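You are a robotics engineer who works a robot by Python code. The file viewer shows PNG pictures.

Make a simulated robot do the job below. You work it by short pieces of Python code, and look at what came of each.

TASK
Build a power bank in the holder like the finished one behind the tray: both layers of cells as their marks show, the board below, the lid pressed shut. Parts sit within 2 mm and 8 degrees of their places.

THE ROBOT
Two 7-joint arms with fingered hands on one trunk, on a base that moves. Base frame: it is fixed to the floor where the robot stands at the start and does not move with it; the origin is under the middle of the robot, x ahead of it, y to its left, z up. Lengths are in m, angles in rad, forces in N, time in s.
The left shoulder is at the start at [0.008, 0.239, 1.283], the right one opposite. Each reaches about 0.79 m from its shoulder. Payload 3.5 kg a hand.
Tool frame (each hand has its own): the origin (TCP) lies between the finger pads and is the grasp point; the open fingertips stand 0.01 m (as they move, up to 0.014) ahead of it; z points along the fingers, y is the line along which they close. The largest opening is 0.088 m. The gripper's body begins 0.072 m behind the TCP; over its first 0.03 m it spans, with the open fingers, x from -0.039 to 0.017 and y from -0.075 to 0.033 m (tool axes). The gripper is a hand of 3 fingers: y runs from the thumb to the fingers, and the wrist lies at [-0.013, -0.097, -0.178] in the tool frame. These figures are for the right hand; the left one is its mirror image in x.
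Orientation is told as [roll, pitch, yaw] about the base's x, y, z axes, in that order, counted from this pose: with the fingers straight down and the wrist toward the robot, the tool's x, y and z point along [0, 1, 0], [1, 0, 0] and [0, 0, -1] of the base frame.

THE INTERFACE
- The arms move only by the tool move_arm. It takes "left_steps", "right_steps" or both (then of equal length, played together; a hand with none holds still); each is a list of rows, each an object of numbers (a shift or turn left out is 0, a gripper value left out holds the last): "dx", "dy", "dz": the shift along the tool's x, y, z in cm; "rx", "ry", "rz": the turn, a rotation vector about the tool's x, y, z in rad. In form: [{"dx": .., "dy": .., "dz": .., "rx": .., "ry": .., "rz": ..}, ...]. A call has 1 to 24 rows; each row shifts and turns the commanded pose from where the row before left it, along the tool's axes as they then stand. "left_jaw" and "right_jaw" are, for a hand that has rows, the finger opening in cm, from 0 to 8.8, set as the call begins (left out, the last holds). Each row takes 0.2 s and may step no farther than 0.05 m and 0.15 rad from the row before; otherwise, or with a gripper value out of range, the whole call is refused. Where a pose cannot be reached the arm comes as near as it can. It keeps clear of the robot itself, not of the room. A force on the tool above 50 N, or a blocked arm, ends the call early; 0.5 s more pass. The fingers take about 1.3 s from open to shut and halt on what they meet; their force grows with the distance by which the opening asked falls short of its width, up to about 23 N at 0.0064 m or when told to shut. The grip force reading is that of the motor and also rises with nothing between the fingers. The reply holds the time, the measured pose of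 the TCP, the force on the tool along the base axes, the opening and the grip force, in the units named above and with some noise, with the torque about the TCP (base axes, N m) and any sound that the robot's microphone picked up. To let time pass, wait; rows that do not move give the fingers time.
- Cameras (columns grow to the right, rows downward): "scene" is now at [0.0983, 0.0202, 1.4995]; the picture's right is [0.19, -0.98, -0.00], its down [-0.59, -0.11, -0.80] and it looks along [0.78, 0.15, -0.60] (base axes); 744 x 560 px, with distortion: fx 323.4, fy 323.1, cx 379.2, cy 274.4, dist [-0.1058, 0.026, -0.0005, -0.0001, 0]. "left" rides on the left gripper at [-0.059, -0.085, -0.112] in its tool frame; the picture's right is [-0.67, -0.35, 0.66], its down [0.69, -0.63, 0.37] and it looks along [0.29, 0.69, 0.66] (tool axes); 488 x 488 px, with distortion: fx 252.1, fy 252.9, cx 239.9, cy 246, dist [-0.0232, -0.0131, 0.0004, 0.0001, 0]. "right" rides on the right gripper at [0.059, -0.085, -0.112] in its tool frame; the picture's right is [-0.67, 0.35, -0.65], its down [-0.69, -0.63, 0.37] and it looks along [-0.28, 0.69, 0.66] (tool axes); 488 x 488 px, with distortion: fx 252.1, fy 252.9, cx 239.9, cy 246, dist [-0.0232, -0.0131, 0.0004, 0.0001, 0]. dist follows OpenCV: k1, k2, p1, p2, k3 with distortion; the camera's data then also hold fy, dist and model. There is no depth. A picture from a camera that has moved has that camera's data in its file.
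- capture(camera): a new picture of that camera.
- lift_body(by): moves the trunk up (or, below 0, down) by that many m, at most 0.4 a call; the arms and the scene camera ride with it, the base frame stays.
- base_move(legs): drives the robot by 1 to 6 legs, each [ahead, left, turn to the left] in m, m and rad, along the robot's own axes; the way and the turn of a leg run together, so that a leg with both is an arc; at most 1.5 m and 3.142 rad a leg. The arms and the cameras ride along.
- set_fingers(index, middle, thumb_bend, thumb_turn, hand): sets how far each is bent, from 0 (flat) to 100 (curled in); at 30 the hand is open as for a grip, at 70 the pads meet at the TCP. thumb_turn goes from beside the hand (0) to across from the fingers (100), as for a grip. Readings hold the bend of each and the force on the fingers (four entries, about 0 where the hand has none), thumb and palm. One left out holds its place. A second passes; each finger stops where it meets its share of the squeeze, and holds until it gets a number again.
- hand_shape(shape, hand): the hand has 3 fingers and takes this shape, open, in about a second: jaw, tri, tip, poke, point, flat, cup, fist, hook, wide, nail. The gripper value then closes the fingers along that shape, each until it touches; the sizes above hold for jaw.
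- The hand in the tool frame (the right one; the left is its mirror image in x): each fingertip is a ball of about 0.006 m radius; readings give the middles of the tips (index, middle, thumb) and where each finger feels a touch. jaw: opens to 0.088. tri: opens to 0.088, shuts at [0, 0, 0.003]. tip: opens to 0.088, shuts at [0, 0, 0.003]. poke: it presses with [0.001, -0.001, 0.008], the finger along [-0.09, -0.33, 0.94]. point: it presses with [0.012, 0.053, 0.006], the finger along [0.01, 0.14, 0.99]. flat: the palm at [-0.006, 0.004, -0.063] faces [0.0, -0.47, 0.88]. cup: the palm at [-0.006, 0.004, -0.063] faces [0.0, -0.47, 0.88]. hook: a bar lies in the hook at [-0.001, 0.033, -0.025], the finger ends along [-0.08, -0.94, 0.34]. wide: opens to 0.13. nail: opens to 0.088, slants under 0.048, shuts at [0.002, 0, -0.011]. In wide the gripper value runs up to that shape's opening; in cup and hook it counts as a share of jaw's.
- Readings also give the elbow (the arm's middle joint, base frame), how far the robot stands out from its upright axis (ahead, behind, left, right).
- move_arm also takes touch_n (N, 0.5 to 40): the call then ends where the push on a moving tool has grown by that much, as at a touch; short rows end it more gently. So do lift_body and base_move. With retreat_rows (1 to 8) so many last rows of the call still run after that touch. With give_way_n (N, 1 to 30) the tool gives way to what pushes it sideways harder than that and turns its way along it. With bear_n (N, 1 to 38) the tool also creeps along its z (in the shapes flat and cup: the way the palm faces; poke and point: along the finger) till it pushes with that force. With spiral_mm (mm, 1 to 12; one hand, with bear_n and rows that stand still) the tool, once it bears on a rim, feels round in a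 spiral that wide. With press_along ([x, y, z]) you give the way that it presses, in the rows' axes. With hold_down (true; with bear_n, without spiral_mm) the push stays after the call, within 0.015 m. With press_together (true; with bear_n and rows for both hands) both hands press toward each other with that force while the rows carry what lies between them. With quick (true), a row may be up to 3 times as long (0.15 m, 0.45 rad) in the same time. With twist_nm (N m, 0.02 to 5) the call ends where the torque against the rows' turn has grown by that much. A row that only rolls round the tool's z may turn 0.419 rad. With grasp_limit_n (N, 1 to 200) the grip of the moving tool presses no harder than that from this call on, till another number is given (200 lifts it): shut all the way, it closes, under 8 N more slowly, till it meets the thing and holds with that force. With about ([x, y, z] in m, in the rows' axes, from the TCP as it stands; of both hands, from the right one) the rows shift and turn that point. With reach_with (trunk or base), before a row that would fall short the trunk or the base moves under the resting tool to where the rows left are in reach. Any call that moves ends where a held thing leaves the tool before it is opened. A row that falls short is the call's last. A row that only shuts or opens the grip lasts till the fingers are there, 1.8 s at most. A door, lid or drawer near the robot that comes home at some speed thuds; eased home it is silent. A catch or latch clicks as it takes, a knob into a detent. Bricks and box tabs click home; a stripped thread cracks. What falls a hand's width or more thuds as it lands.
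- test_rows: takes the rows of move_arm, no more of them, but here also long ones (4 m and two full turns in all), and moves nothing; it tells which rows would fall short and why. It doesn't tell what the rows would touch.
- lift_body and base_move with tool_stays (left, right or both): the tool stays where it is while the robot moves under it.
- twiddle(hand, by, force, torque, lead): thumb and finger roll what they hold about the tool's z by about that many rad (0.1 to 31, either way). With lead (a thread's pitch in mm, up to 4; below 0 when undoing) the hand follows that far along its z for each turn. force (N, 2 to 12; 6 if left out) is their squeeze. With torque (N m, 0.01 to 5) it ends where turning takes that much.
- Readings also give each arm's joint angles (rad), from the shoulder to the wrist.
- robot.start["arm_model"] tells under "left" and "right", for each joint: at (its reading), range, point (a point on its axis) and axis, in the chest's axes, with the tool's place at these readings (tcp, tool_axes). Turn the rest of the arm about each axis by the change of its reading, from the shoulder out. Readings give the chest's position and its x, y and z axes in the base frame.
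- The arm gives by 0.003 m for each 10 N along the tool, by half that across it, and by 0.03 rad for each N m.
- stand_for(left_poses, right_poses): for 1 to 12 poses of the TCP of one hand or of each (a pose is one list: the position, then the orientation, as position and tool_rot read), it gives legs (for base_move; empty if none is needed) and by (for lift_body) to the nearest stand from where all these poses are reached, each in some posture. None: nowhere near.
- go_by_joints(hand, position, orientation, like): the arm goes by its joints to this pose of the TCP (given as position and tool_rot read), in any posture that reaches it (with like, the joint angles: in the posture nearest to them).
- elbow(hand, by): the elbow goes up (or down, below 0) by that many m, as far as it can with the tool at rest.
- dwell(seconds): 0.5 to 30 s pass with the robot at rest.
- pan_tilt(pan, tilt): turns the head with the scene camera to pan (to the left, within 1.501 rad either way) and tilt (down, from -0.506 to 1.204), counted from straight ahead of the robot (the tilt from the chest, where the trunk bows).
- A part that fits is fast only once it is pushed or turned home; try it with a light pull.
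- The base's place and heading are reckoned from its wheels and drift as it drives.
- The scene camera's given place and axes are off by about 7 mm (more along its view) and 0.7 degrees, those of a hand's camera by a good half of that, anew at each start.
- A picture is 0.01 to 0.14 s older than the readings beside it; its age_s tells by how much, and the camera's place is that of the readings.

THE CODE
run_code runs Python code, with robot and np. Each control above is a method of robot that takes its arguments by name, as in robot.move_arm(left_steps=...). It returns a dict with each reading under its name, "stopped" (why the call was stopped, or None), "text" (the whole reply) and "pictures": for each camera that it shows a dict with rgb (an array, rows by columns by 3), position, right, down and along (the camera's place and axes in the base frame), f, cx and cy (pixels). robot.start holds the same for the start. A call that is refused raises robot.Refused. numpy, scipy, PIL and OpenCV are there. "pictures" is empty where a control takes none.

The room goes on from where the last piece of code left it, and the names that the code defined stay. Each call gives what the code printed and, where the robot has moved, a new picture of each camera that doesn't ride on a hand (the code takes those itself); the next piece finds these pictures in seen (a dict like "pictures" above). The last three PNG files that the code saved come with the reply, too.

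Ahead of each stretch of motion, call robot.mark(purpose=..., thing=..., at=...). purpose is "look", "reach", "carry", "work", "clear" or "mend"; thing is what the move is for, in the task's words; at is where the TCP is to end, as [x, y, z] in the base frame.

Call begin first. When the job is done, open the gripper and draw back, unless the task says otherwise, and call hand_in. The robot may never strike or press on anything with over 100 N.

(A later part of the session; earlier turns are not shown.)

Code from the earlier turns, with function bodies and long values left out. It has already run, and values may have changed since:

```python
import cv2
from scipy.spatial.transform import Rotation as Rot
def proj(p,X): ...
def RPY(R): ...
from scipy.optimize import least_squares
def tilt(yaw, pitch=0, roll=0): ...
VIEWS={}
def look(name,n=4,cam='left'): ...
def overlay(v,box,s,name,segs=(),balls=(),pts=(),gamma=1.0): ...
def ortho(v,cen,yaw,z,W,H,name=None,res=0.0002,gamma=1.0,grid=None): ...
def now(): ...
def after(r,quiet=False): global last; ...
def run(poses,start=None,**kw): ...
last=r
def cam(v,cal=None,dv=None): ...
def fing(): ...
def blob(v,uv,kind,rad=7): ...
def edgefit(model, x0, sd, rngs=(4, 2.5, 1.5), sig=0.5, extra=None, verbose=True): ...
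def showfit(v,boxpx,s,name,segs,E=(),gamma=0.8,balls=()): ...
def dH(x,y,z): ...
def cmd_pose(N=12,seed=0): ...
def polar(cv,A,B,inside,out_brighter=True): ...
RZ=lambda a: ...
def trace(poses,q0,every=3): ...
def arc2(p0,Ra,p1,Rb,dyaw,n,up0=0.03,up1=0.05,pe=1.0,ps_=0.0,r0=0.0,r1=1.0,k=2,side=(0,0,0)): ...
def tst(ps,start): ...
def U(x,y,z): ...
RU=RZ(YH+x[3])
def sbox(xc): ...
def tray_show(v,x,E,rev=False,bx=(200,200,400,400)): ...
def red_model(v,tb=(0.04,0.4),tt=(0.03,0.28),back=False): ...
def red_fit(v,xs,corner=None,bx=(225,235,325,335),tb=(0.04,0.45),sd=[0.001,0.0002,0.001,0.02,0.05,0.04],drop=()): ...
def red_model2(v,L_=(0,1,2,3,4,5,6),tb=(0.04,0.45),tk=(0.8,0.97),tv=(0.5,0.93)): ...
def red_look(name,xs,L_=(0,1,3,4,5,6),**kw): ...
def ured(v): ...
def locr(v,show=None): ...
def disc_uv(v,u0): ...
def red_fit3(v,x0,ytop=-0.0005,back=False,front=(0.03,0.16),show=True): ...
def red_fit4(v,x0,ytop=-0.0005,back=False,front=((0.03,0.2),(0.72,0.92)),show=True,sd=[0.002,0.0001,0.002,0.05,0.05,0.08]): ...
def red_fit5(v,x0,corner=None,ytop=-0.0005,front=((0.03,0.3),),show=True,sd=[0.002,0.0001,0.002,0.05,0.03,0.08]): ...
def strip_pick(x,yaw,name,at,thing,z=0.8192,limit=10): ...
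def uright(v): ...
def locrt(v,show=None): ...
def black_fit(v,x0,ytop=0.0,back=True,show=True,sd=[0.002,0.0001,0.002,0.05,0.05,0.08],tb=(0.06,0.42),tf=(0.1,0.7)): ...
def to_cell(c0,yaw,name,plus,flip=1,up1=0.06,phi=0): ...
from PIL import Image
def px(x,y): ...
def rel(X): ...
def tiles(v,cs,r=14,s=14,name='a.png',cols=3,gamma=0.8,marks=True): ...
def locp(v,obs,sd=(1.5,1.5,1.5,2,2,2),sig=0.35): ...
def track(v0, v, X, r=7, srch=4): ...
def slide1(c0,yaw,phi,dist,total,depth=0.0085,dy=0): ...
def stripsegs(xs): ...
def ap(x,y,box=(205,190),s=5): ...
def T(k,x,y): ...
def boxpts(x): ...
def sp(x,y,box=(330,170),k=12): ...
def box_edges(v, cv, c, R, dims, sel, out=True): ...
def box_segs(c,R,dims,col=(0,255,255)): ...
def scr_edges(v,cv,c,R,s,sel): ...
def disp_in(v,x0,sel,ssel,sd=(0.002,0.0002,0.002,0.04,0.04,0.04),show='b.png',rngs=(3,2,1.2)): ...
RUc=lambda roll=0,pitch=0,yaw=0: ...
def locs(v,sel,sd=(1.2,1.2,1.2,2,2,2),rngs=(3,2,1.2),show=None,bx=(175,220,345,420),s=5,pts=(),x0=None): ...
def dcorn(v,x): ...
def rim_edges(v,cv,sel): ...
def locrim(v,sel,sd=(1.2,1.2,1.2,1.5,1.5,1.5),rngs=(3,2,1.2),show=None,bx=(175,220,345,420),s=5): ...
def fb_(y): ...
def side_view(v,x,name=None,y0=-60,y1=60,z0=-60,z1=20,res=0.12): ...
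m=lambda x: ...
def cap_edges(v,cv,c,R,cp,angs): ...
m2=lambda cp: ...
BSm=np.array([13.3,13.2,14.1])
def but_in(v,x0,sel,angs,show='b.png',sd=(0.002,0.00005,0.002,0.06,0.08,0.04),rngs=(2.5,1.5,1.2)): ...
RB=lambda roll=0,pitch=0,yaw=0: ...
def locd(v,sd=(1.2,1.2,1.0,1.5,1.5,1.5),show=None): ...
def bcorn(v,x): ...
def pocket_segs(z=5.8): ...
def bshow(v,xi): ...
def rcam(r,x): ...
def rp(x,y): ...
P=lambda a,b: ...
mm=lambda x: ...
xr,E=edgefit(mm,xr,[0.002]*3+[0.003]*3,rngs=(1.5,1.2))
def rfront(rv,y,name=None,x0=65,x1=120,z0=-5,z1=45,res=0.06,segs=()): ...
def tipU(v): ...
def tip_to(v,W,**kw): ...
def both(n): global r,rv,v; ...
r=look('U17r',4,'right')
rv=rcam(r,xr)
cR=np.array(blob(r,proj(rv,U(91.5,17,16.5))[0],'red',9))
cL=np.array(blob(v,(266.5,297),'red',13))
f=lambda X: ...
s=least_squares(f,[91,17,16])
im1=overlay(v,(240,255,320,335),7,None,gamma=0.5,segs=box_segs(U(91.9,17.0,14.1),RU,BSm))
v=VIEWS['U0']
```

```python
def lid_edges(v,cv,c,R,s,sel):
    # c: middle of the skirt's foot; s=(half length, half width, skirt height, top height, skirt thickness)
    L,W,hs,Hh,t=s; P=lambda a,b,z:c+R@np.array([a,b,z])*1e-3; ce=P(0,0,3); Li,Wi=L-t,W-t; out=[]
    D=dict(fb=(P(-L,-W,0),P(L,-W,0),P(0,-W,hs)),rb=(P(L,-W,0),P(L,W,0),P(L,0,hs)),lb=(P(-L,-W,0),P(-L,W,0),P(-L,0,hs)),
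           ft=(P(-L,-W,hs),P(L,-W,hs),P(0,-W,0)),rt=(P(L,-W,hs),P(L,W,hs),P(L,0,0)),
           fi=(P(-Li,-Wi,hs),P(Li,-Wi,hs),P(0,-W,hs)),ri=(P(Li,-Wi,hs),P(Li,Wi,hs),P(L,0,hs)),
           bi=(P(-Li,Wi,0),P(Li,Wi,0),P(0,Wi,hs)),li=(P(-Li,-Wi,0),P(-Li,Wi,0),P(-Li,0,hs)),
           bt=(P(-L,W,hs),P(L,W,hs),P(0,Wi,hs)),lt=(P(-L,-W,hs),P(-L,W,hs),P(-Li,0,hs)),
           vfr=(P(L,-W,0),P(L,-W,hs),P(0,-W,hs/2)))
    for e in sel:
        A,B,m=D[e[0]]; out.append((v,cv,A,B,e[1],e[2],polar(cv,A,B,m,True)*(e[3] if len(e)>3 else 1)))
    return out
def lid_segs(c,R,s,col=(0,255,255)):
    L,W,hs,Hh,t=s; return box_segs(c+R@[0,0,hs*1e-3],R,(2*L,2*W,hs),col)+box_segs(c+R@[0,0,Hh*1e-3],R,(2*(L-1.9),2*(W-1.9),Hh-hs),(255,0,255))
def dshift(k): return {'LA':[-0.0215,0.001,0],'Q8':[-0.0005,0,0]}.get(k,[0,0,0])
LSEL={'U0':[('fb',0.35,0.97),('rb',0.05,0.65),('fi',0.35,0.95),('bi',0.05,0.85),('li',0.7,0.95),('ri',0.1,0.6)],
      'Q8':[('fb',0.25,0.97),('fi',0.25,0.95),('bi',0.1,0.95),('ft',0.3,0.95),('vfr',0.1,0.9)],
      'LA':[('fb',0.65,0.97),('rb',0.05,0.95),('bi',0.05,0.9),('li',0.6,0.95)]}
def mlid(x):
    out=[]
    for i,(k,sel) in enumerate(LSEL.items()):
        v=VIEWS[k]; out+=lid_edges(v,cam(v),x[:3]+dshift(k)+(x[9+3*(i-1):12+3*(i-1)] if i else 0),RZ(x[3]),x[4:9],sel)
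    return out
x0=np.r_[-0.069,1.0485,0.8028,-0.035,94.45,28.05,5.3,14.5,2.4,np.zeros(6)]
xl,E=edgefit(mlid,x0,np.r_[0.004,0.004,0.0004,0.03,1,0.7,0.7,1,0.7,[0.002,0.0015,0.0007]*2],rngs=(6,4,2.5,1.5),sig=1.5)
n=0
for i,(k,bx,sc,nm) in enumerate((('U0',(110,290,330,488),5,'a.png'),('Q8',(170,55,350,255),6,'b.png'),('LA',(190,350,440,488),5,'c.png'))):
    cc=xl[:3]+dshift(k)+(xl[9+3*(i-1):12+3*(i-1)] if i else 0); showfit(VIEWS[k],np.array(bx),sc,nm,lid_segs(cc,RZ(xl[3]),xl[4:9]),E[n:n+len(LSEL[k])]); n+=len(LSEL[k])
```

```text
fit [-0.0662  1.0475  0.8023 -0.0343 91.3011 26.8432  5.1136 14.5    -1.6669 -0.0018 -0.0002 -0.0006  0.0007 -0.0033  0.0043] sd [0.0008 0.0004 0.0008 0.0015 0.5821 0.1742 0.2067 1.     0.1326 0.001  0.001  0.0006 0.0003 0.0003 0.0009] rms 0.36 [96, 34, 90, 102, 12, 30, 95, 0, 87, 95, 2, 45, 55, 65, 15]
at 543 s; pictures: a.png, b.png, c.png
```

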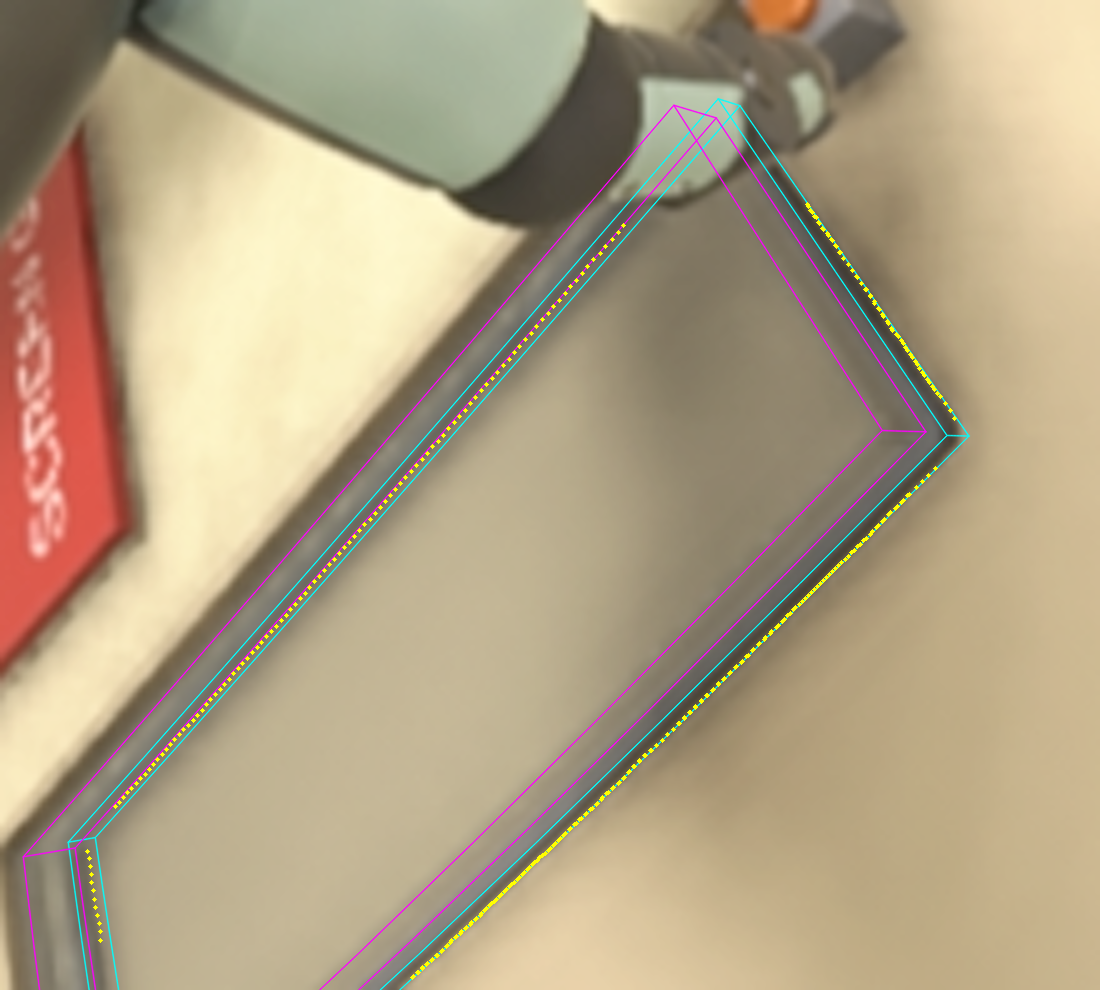

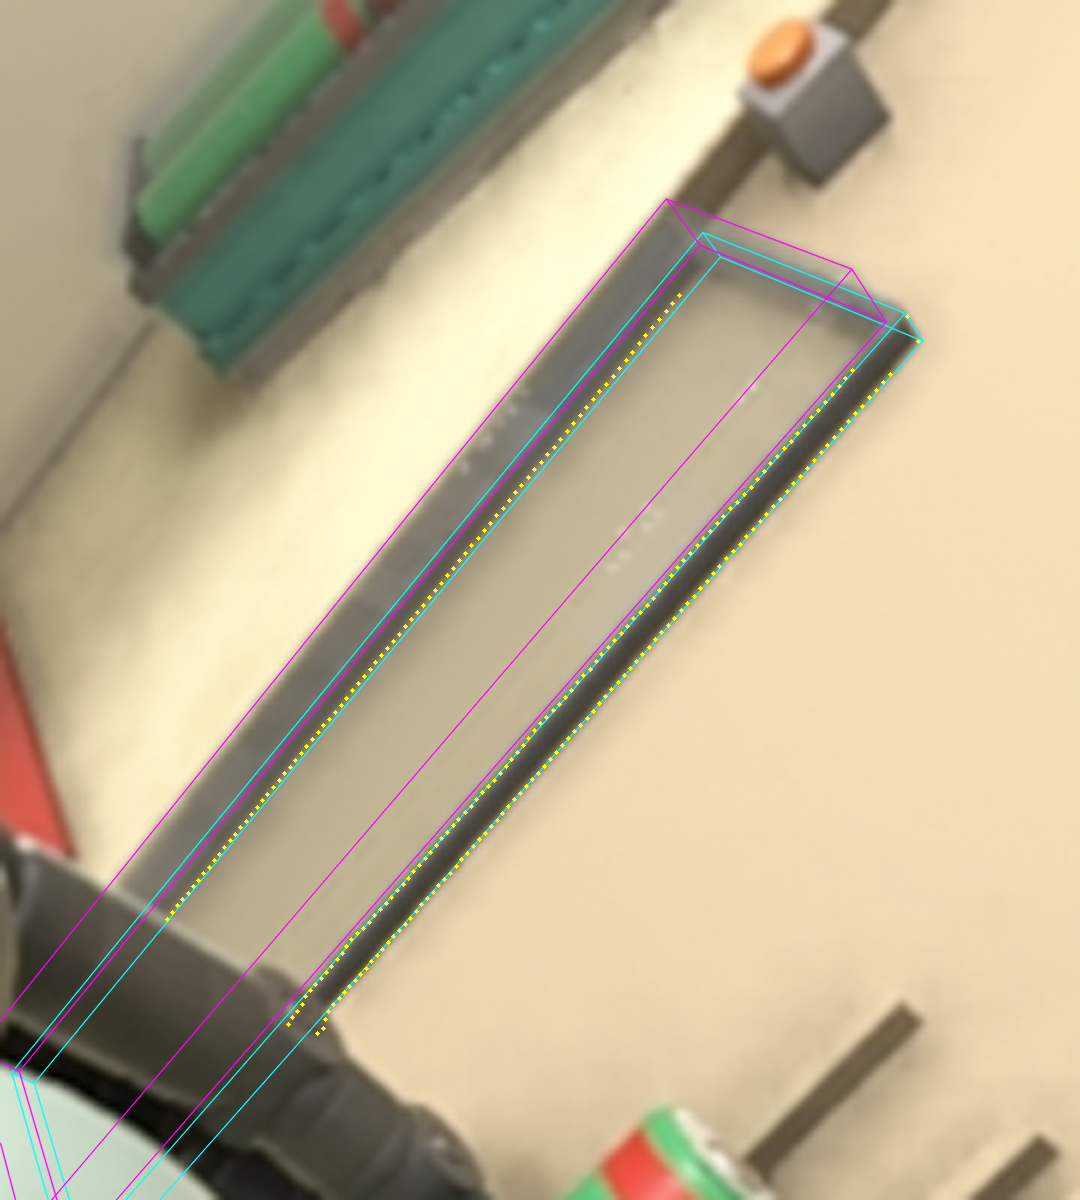

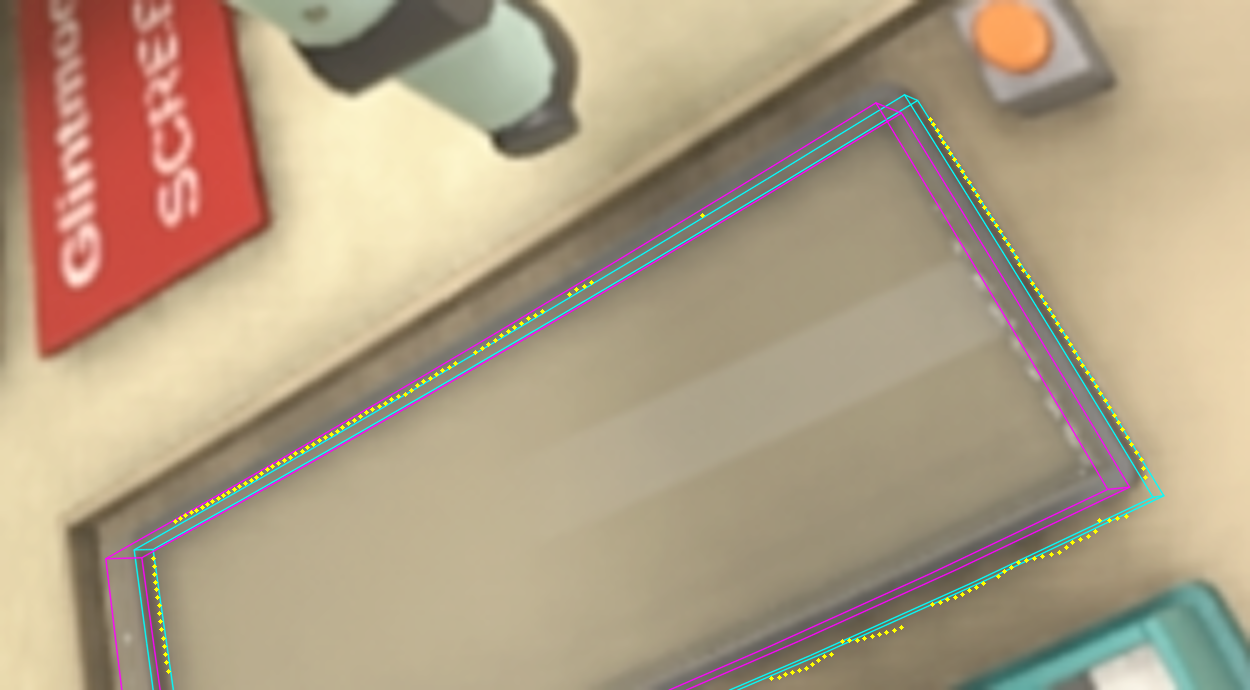

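```python
ims=[ortho(VIEWS[k],np.array([-0.069,1.0485])+dshift(k)[:2],-0.0345,z,0.23,0.085,None,res=0.00019,grid=0.01,gamma=0.9) for k,z in(('U0',0.8028),('U0',0.8081),('LA',0.8081))]
Image.fromarray(np.vstack(ims)).save('a.png')
ims=[ortho(VIEWS[k],np.array([-0.069,1.0485])+dshift(k)[:2],-0.0345,z,0.23,0.085,None,res=0.00019,grid=0.01,gamma=0.9) for k,z in(('Q8',0.8028),('Q8',0.8081),('Q8',0.817))]
Image.fromarray(np.vstack(ims)).save('b.png')
```

```text
at 543 s; pictures: a.png, b.png
```

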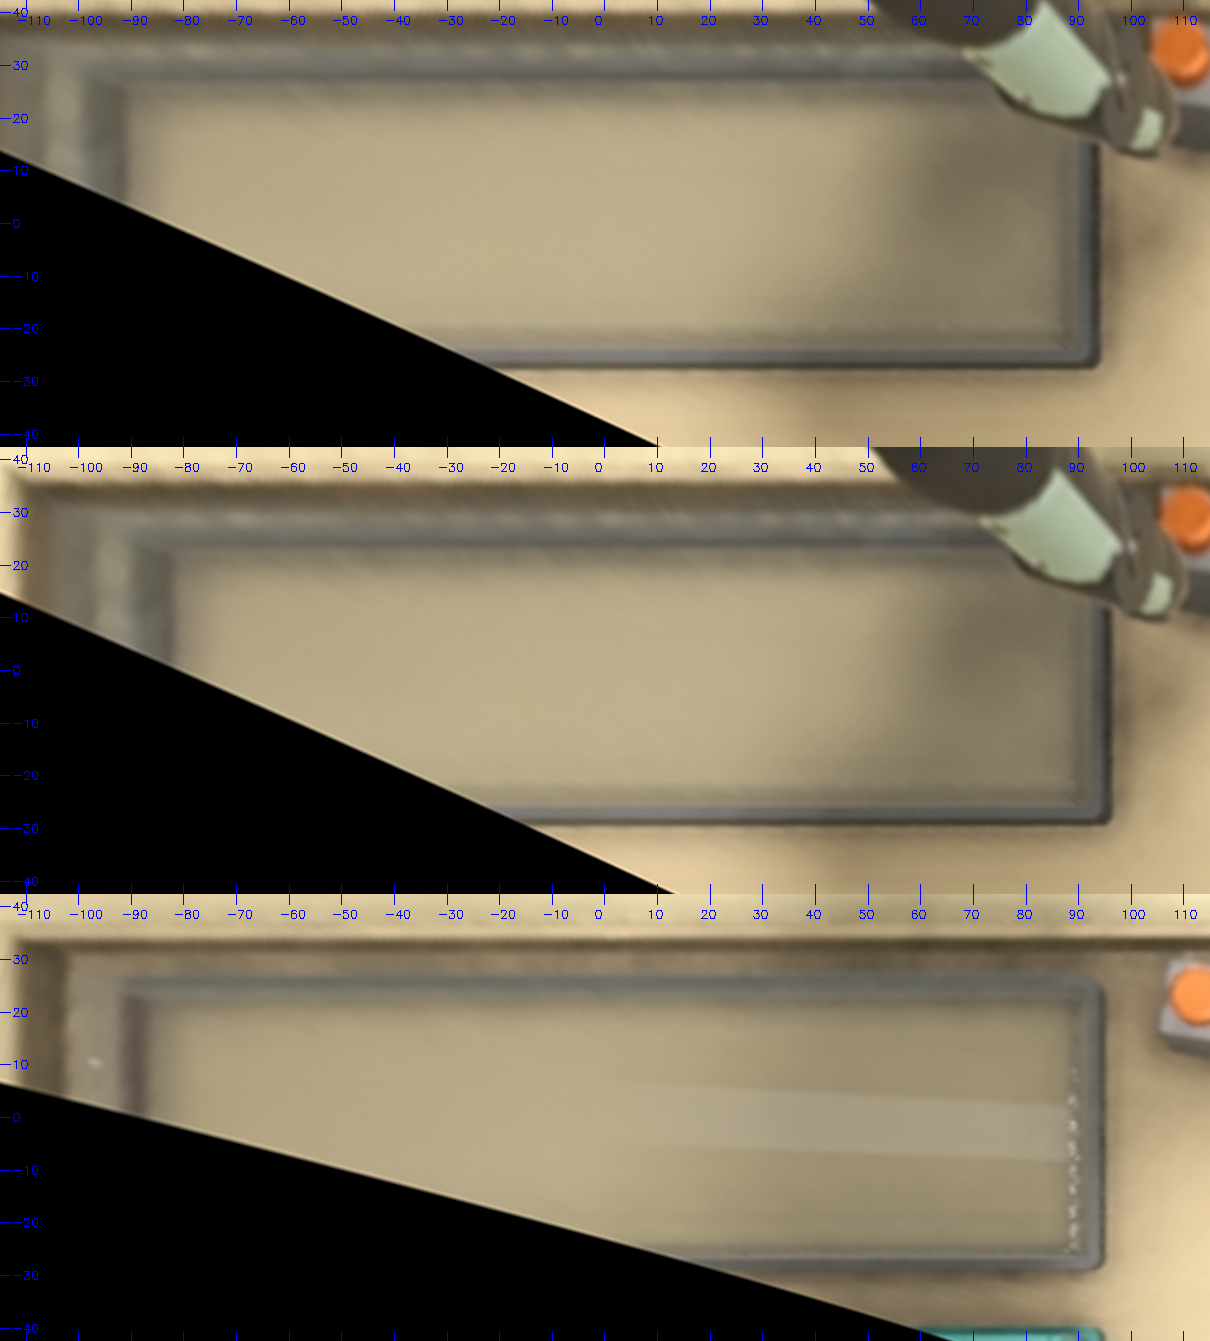

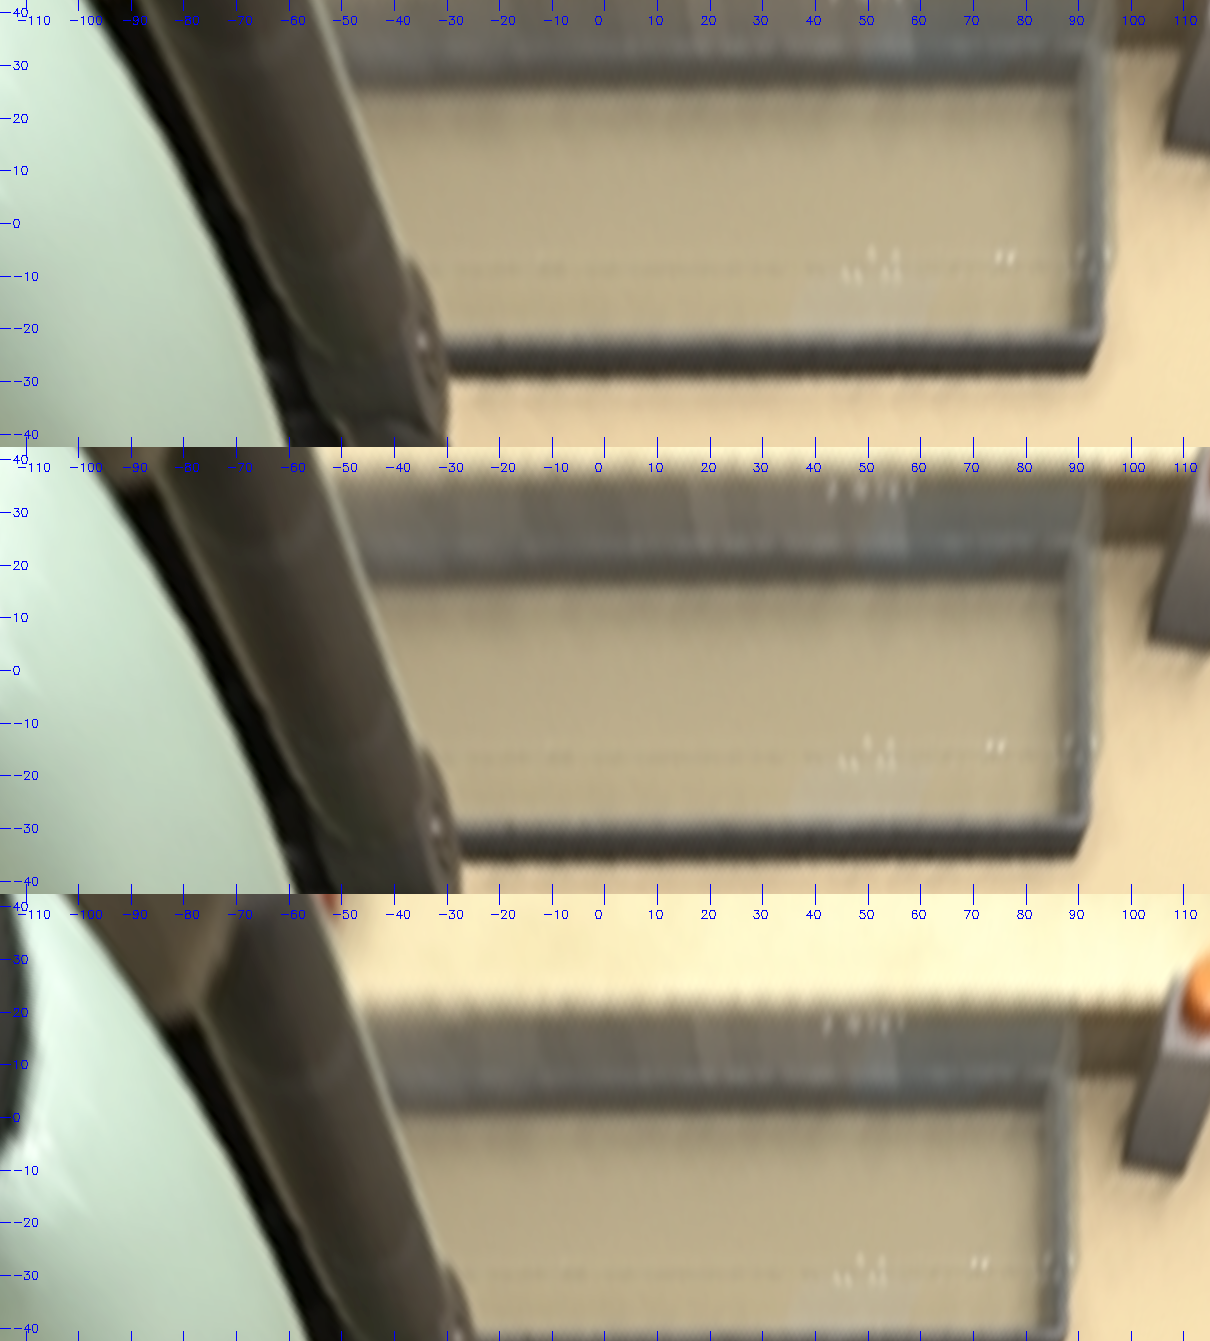

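```python
import linecache
ks=[k for k in linecache.cache if not k.startswith('/')]
p,R=now(); robot.mark(purpose='clear',thing='button',at=(p+[0,0,0.028]).round(4).tolist())
run([(p+dH(-3*s*s,0,28*s),R) for s in(0.2,0.55,0.85,1)],(p,R))
LS=(94.5,28.3,4.0,13.4,1.8); l0=np.array([-0.0692,1.0490,0.8028]); yl=-0.0345
Rg=tilt(np.pi/2+yl,0); p1=l0+[0,0,0.0134+0.019]-Rg@[0.001,0,0]
robot.mark(purpose='reach',thing='lid',at=(l0+[0,0,0.014]).round(4).tolist())
after(robot.hand_shape(shape='jaw',hand='left')); fing()
p,R,_=cmd_pose(); ps=arc2(p,R,p1,Rg,np.pi/2+yl-RPY(R)[2],21,up0=0.02,up1=0.07,side=(-0.03,-0.03,0),k=3); t=tst(ps,(p,R)); print(t); print(np.array([q[0] for q in ps]).round(3)[::2]); trace(ps,np.array(last['left_joint angles']),every=4)
```

```text
t 544.0 stop: None p [0.4705 0.6518 0.8868] rpy [ 0.007  -0.0833 -0.0936] F [-0.3, -0.4, 0.6] M [0.0, -0.01, 0.04] w 0.0 g 0.1 elb [0.0752, 0.6943, 1.0203]
t 544.9 stop: None p [0.4705 0.6518 0.8866] rpy [ 0.007  -0.0829 -0.0939] F [-1.0, -0.4, -0.2] M [-0.01, 0.0, 0.02] w 0.0803 g 0.1 elb [0.0752, 0.6943, 1.0203]
tips [[-0.0058, 0.0475, 0.0031], [0.0097, 0.0429, 0.0045], [-0.0009, -0.0474, 0.0013]] ff [0.1, 0.1, 0.0, 0.0, 0.0, 0.1] q [0.89, 0.637, -0.787, 1.71, 1.279, -1.215, 0.415]
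(np.float64(0.091), np.float64(3.86), 'every row is in reach')
[[ 0.467  0.65   0.89 ]
 [ 0.42   0.669  0.896]
 [ 0.354  0.708  0.899]
 [ 0.289  0.751  0.899]
 [ 0.226  0.795  0.897]
 [ 0.164  0.84   0.895]
 [ 0.102  0.886  0.89 ]
 [ 0.042  0.934  0.883]
 [-0.016  0.984  0.872]
 [-0.063  1.032  0.853]
 [-0.068  1.049  0.835]]
0 [ 0.88  0.65 -0.78  1.73  1.26 -1.21  0.43] 0.0 0.0 elb [0.07 0.69 1.02] wr [0.36 0.67 1.06]
4 [ 0.64  0.95 -0.62  2.03  1.19 -1.26  0.73] 0.0 0.0 elb [-0.04  0.7   1.03] wr [0.24 0.7  1.07]
8 [ 0.3   1.27 -0.37  2.08  1.17 -1.11  0.86] 0.0 0.0 elb [-0.15  0.68  1.08] wr [0.13 0.75 1.07]
12 [-0.02  1.44 -0.13  1.88  1.2  -0.91  0.9 ] 0.0 0.0 elb [-0.2   0.65  1.13] wr [0.03 0.81 1.06]
16 [-0.01  1.42 -0.12  1.45  1.31 -0.85  0.8 ] 0.0 0.0 elb [-0.2   0.65  1.12] wr [-0.05  0.89  1.05]
20 [ 0.3   1.24 -0.23  0.97  1.3  -0.87  0.66] 0.0 0.0 elb [-0.15  0.68  1.08] wr [-0.08  0.95  1.01]
at 545 s; pictures: scene
```

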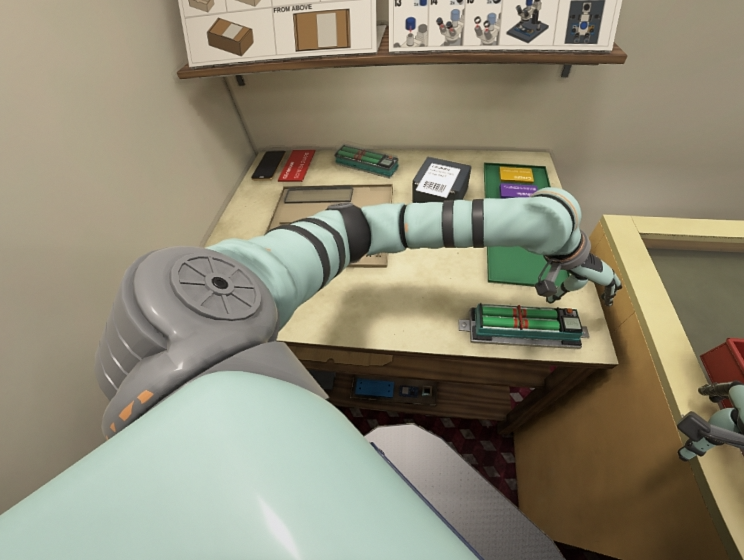

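```python
c=robot.capture(camera='scene')
from PIL import Image
Image.fromarray(c['pictures']['scene']['rgb']).resize((1488,1120),Image.LANCZOS).save('s.png')
```

```text
at 545 s; pictures: s.png
```

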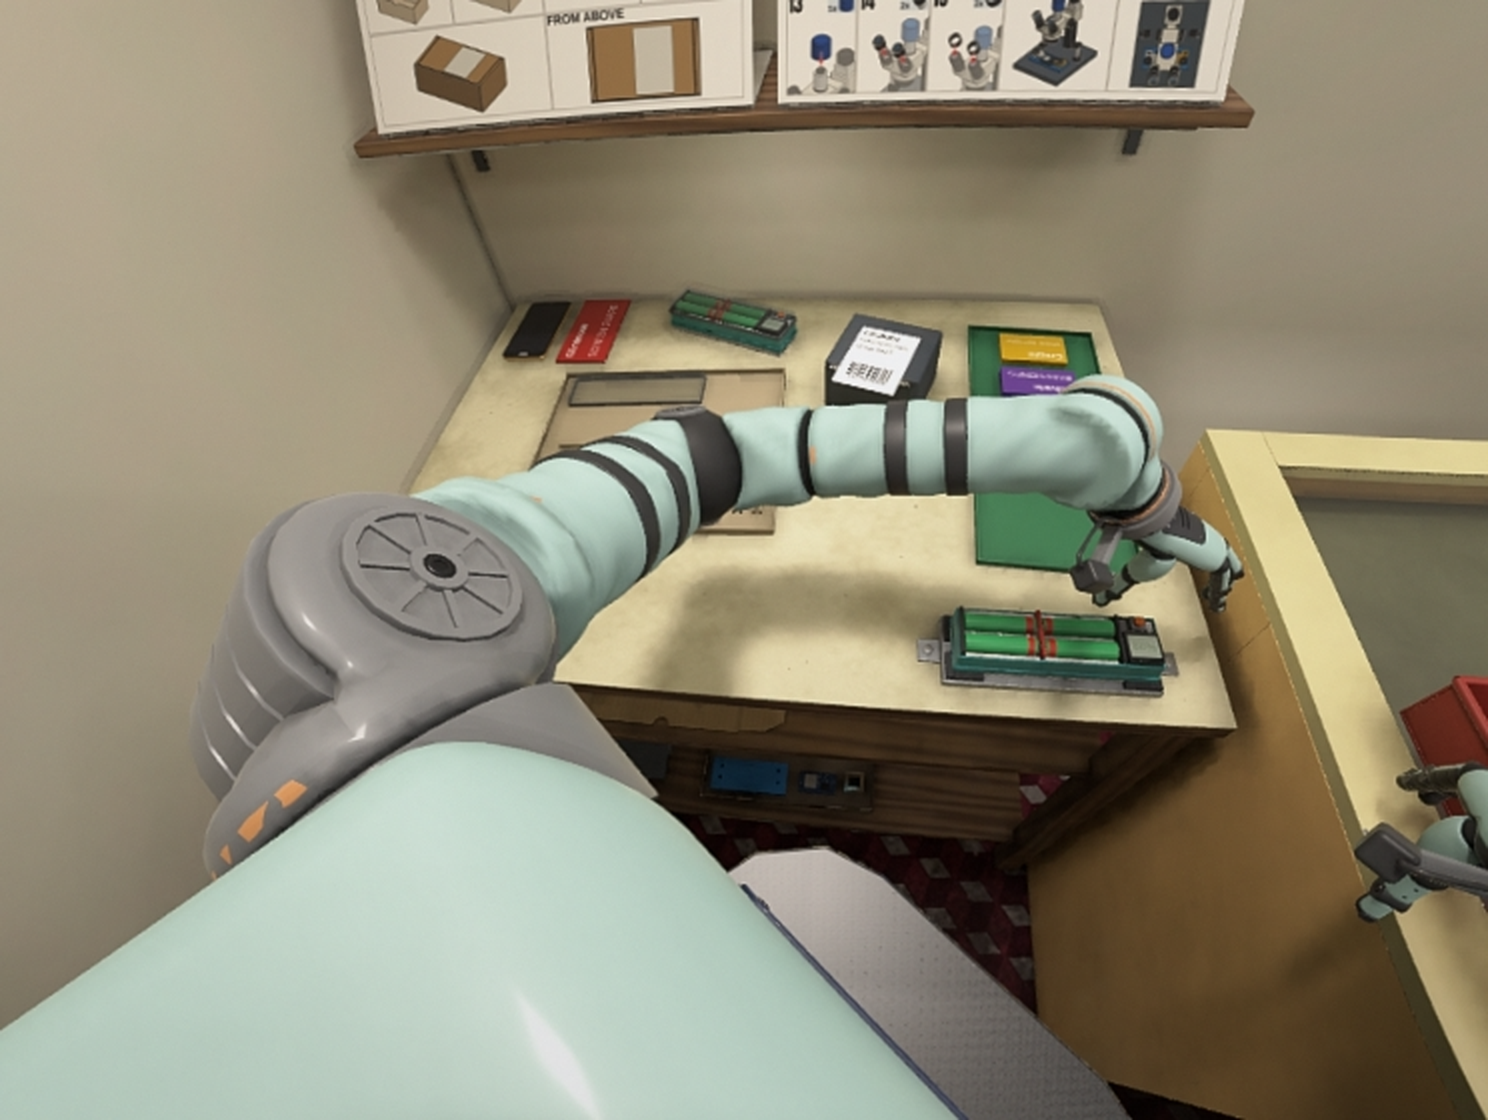

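```python
print(list(VIEWS)[-25:])
sv=look('S_lid0',8,'scene')
im=sv['rgb']
a=cv2.resize(im[135:215,270:410],None,fx=8,fy=8,interpolation=cv2.INTER_CUBIC)
b=cv2.resize(im[290:355,450:590],None,fx=8,fy=8,interpolation=cv2.INTER_CUBIC)
Image.fromarray(np.vstack([a,b])).save('a.png')
```

```text
['U0', 'U1', 'U2', 'U3', 'U4', 'U5', 'U6', 'U7', 'U8', 'U9', 'U10', 'U11', 'U12', 'U12s', 'U12r', 'U13', 'U13r', 'U14', 'U14r', 'U15', 'U15r', 'U16', 'U16r', 'U17', 'U17r']
at 545 s; pictures: a.png
```

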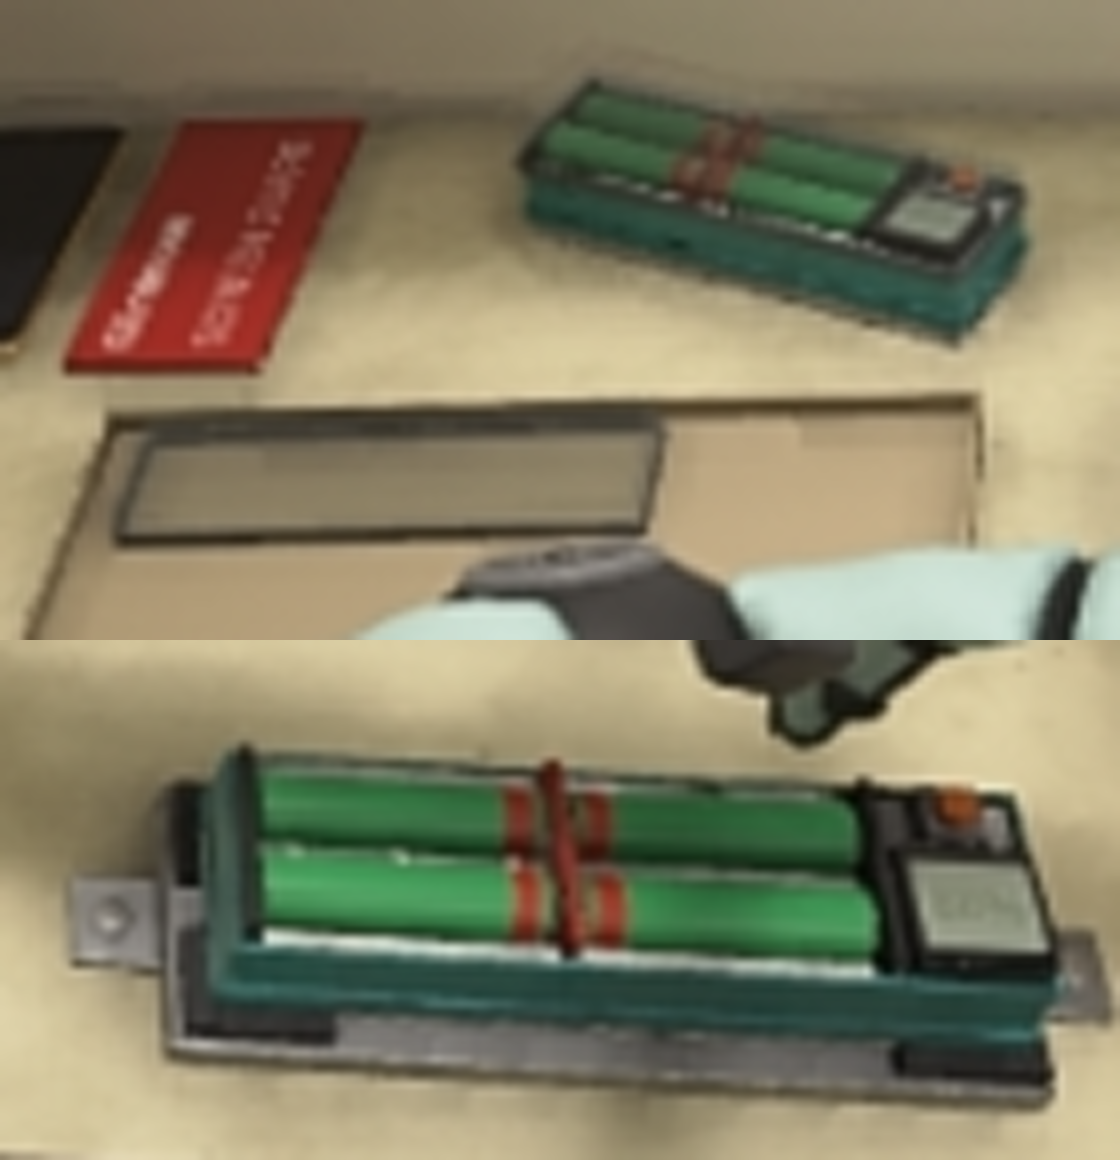

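```python
robot.mark(purpose='reach',thing='lid',at=[-0.068,1.049,0.815])
pc,Rc,e=cmd_pose(); print((pc-p)*1000,Rot.from_matrix(R.T@Rc).as_rotvec(),e)
print(tst(ps,(p,R)))
run(ps,(p,R),left_jaw=6.2); fing()
v=look('L0',8)
overlay(v,(0,0,488,488),2,'a.png',segs=lid_segs(l0,RZ(yl),LS),gamma=0.8)
Image.fromarray(cv2.resize(v['rgb'],None,fx=2.4,fy=2.4,interpolation=cv2.INTER_CUBIC)).save('b.png')
```

```text
[0. 0. 0.] [0. 0. 0.] 1.45063597021968
(np.float64(0.091), np.float64(3.86), 'every row is in reach')
t 550.4 stop: None p [-0.0745  1.0504  0.8362] rpy [0.0084 0.0022 1.5412] F [-0.1, 1.0, 0.1] M [-0.04, -0.01, -0.01] w 0.0637 g 0.3 elb [-0.1571, 0.6809, 1.0916]
tips [[-0.0051, 0.0364, 0.0041], [0.0089, 0.0375, 0.0032], [-0.0002, -0.0374, 0.0032]] ff [0.1, 0.1, 0.1, 0.0, 0.0, 0.0] q [0.281, 1.29, -0.29, 1.009, 1.316, -0.85, 0.71]
at 550 s; pictures: scene, a.png, b.png
```

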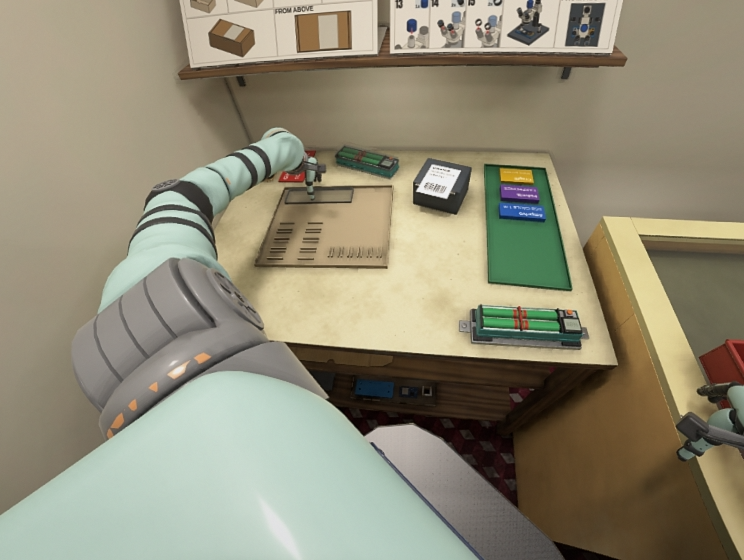

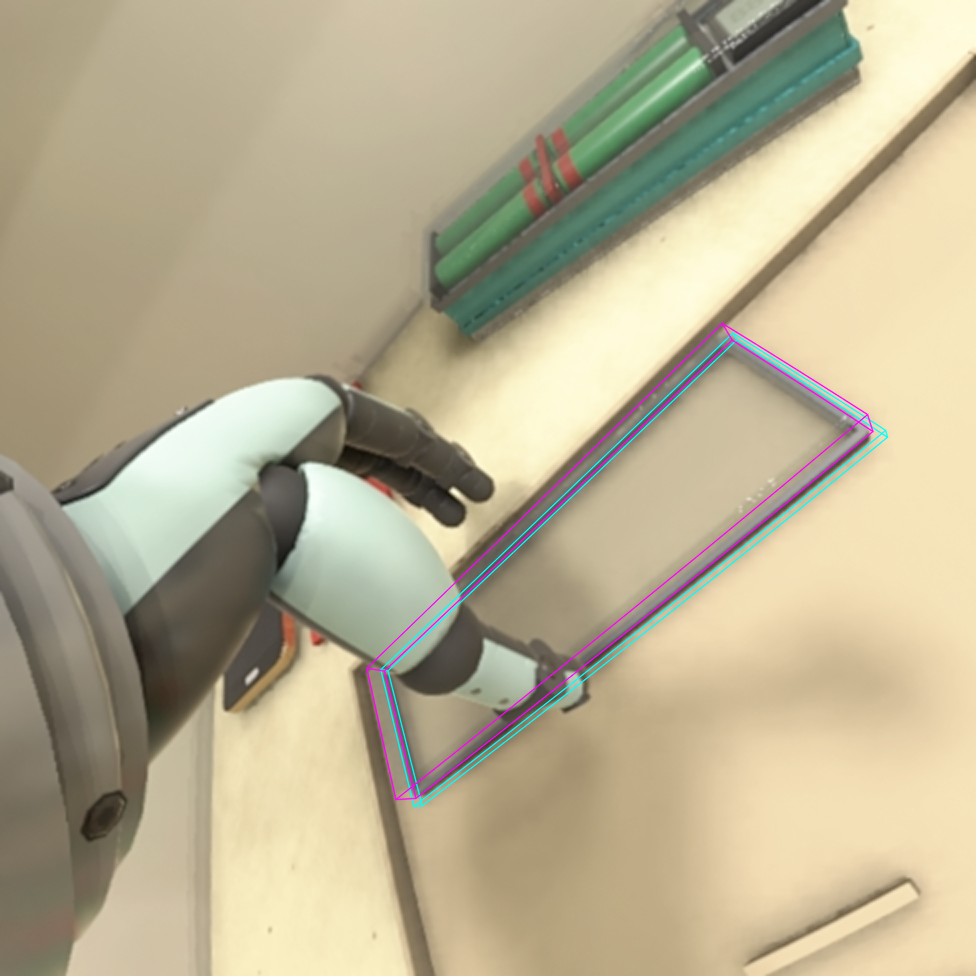

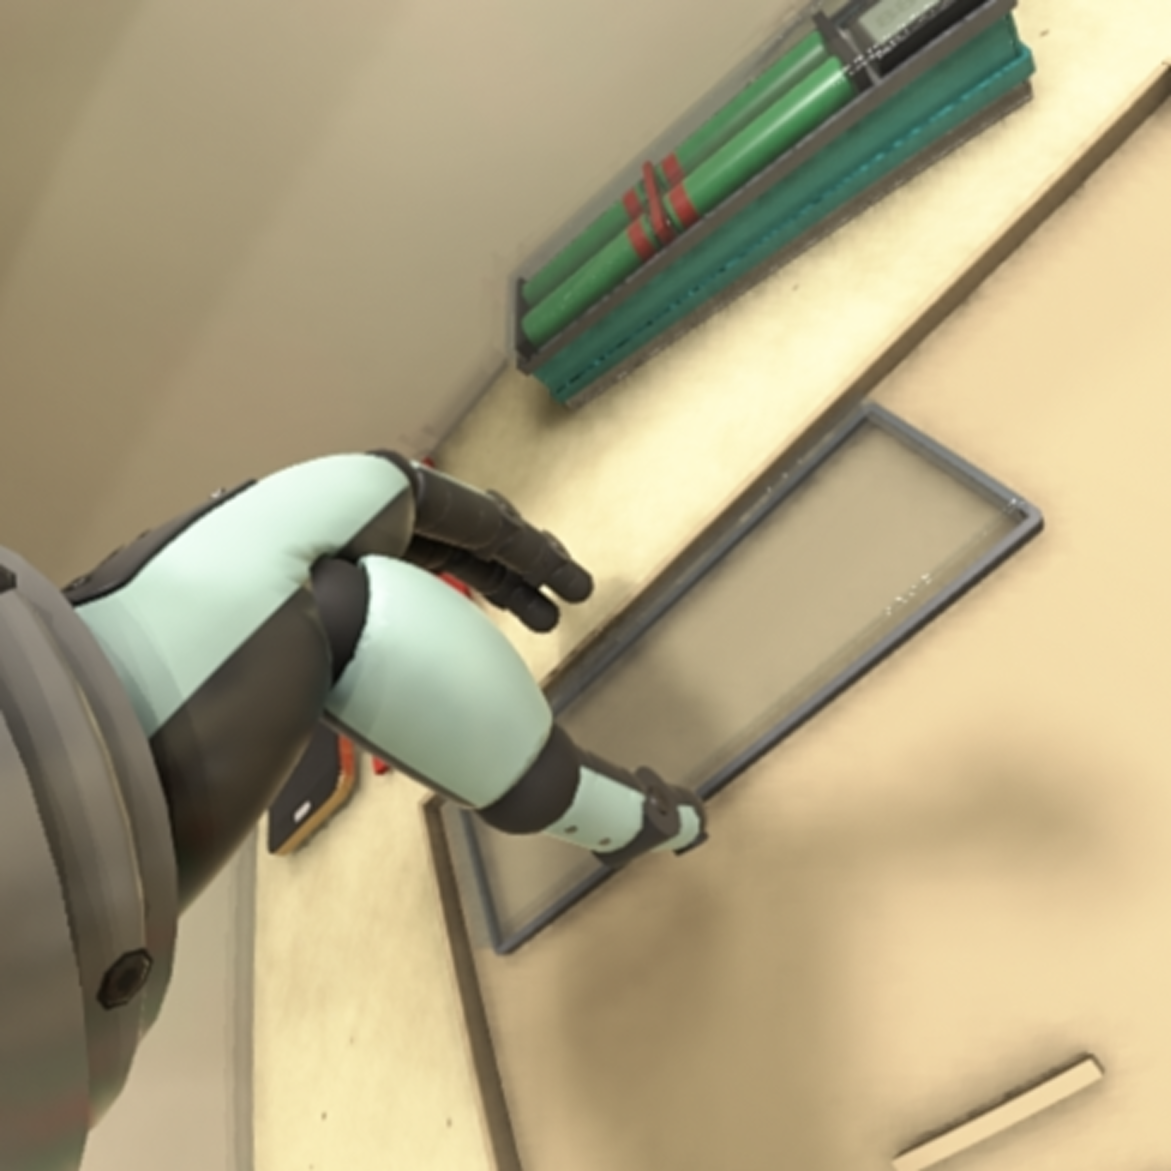

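```python
v=VIEWS['L0']; cv=cam(v)
print('cmd',cmd_pose())
tiles(v,[(433,217),(362,170),(208,394),(193,338)],r=20,s=12,cols=2,name='b.png',marks=False)
sel=[('fb',0.02,0.16),('fb',0.42,0.98),('rb',0.05,0.95),('bi',0.38,0.97),('li',0.05,0.8)]
def m(x): return lid_edges(v,cv,l0+x[:3],RZ(yl+x[3]),LS,sel)
x,E=edgefit(m,[-0.002,0.003,0,0],[0.005,0.005,0.001,0.03],rngs=(5,3,1.5))
showfit(v,np.array((170,150,460,420)),4,'a.png',lid_segs(l0+x[:3],RZ(yl+x[3]),LS),E)
```

```text
cmd (array([-0.0716,  1.0464,  0.8377]), array([[-0.9995,  0.0324, -0.0068],
       [ 0.0324,  0.9995, -0.0004],
       [ 0.0068, -0.0006, -1.    ]]), np.float64(0.27630516664166704))
fit [ 0.0003  0.002   0.0004 -0.    ] sd [0.0002 0.0001 0.0001 0.0005] rms 0.06 [20, 120, 0, 101, 32]
at 550 s; pictures: scene, b.png, a.png
```

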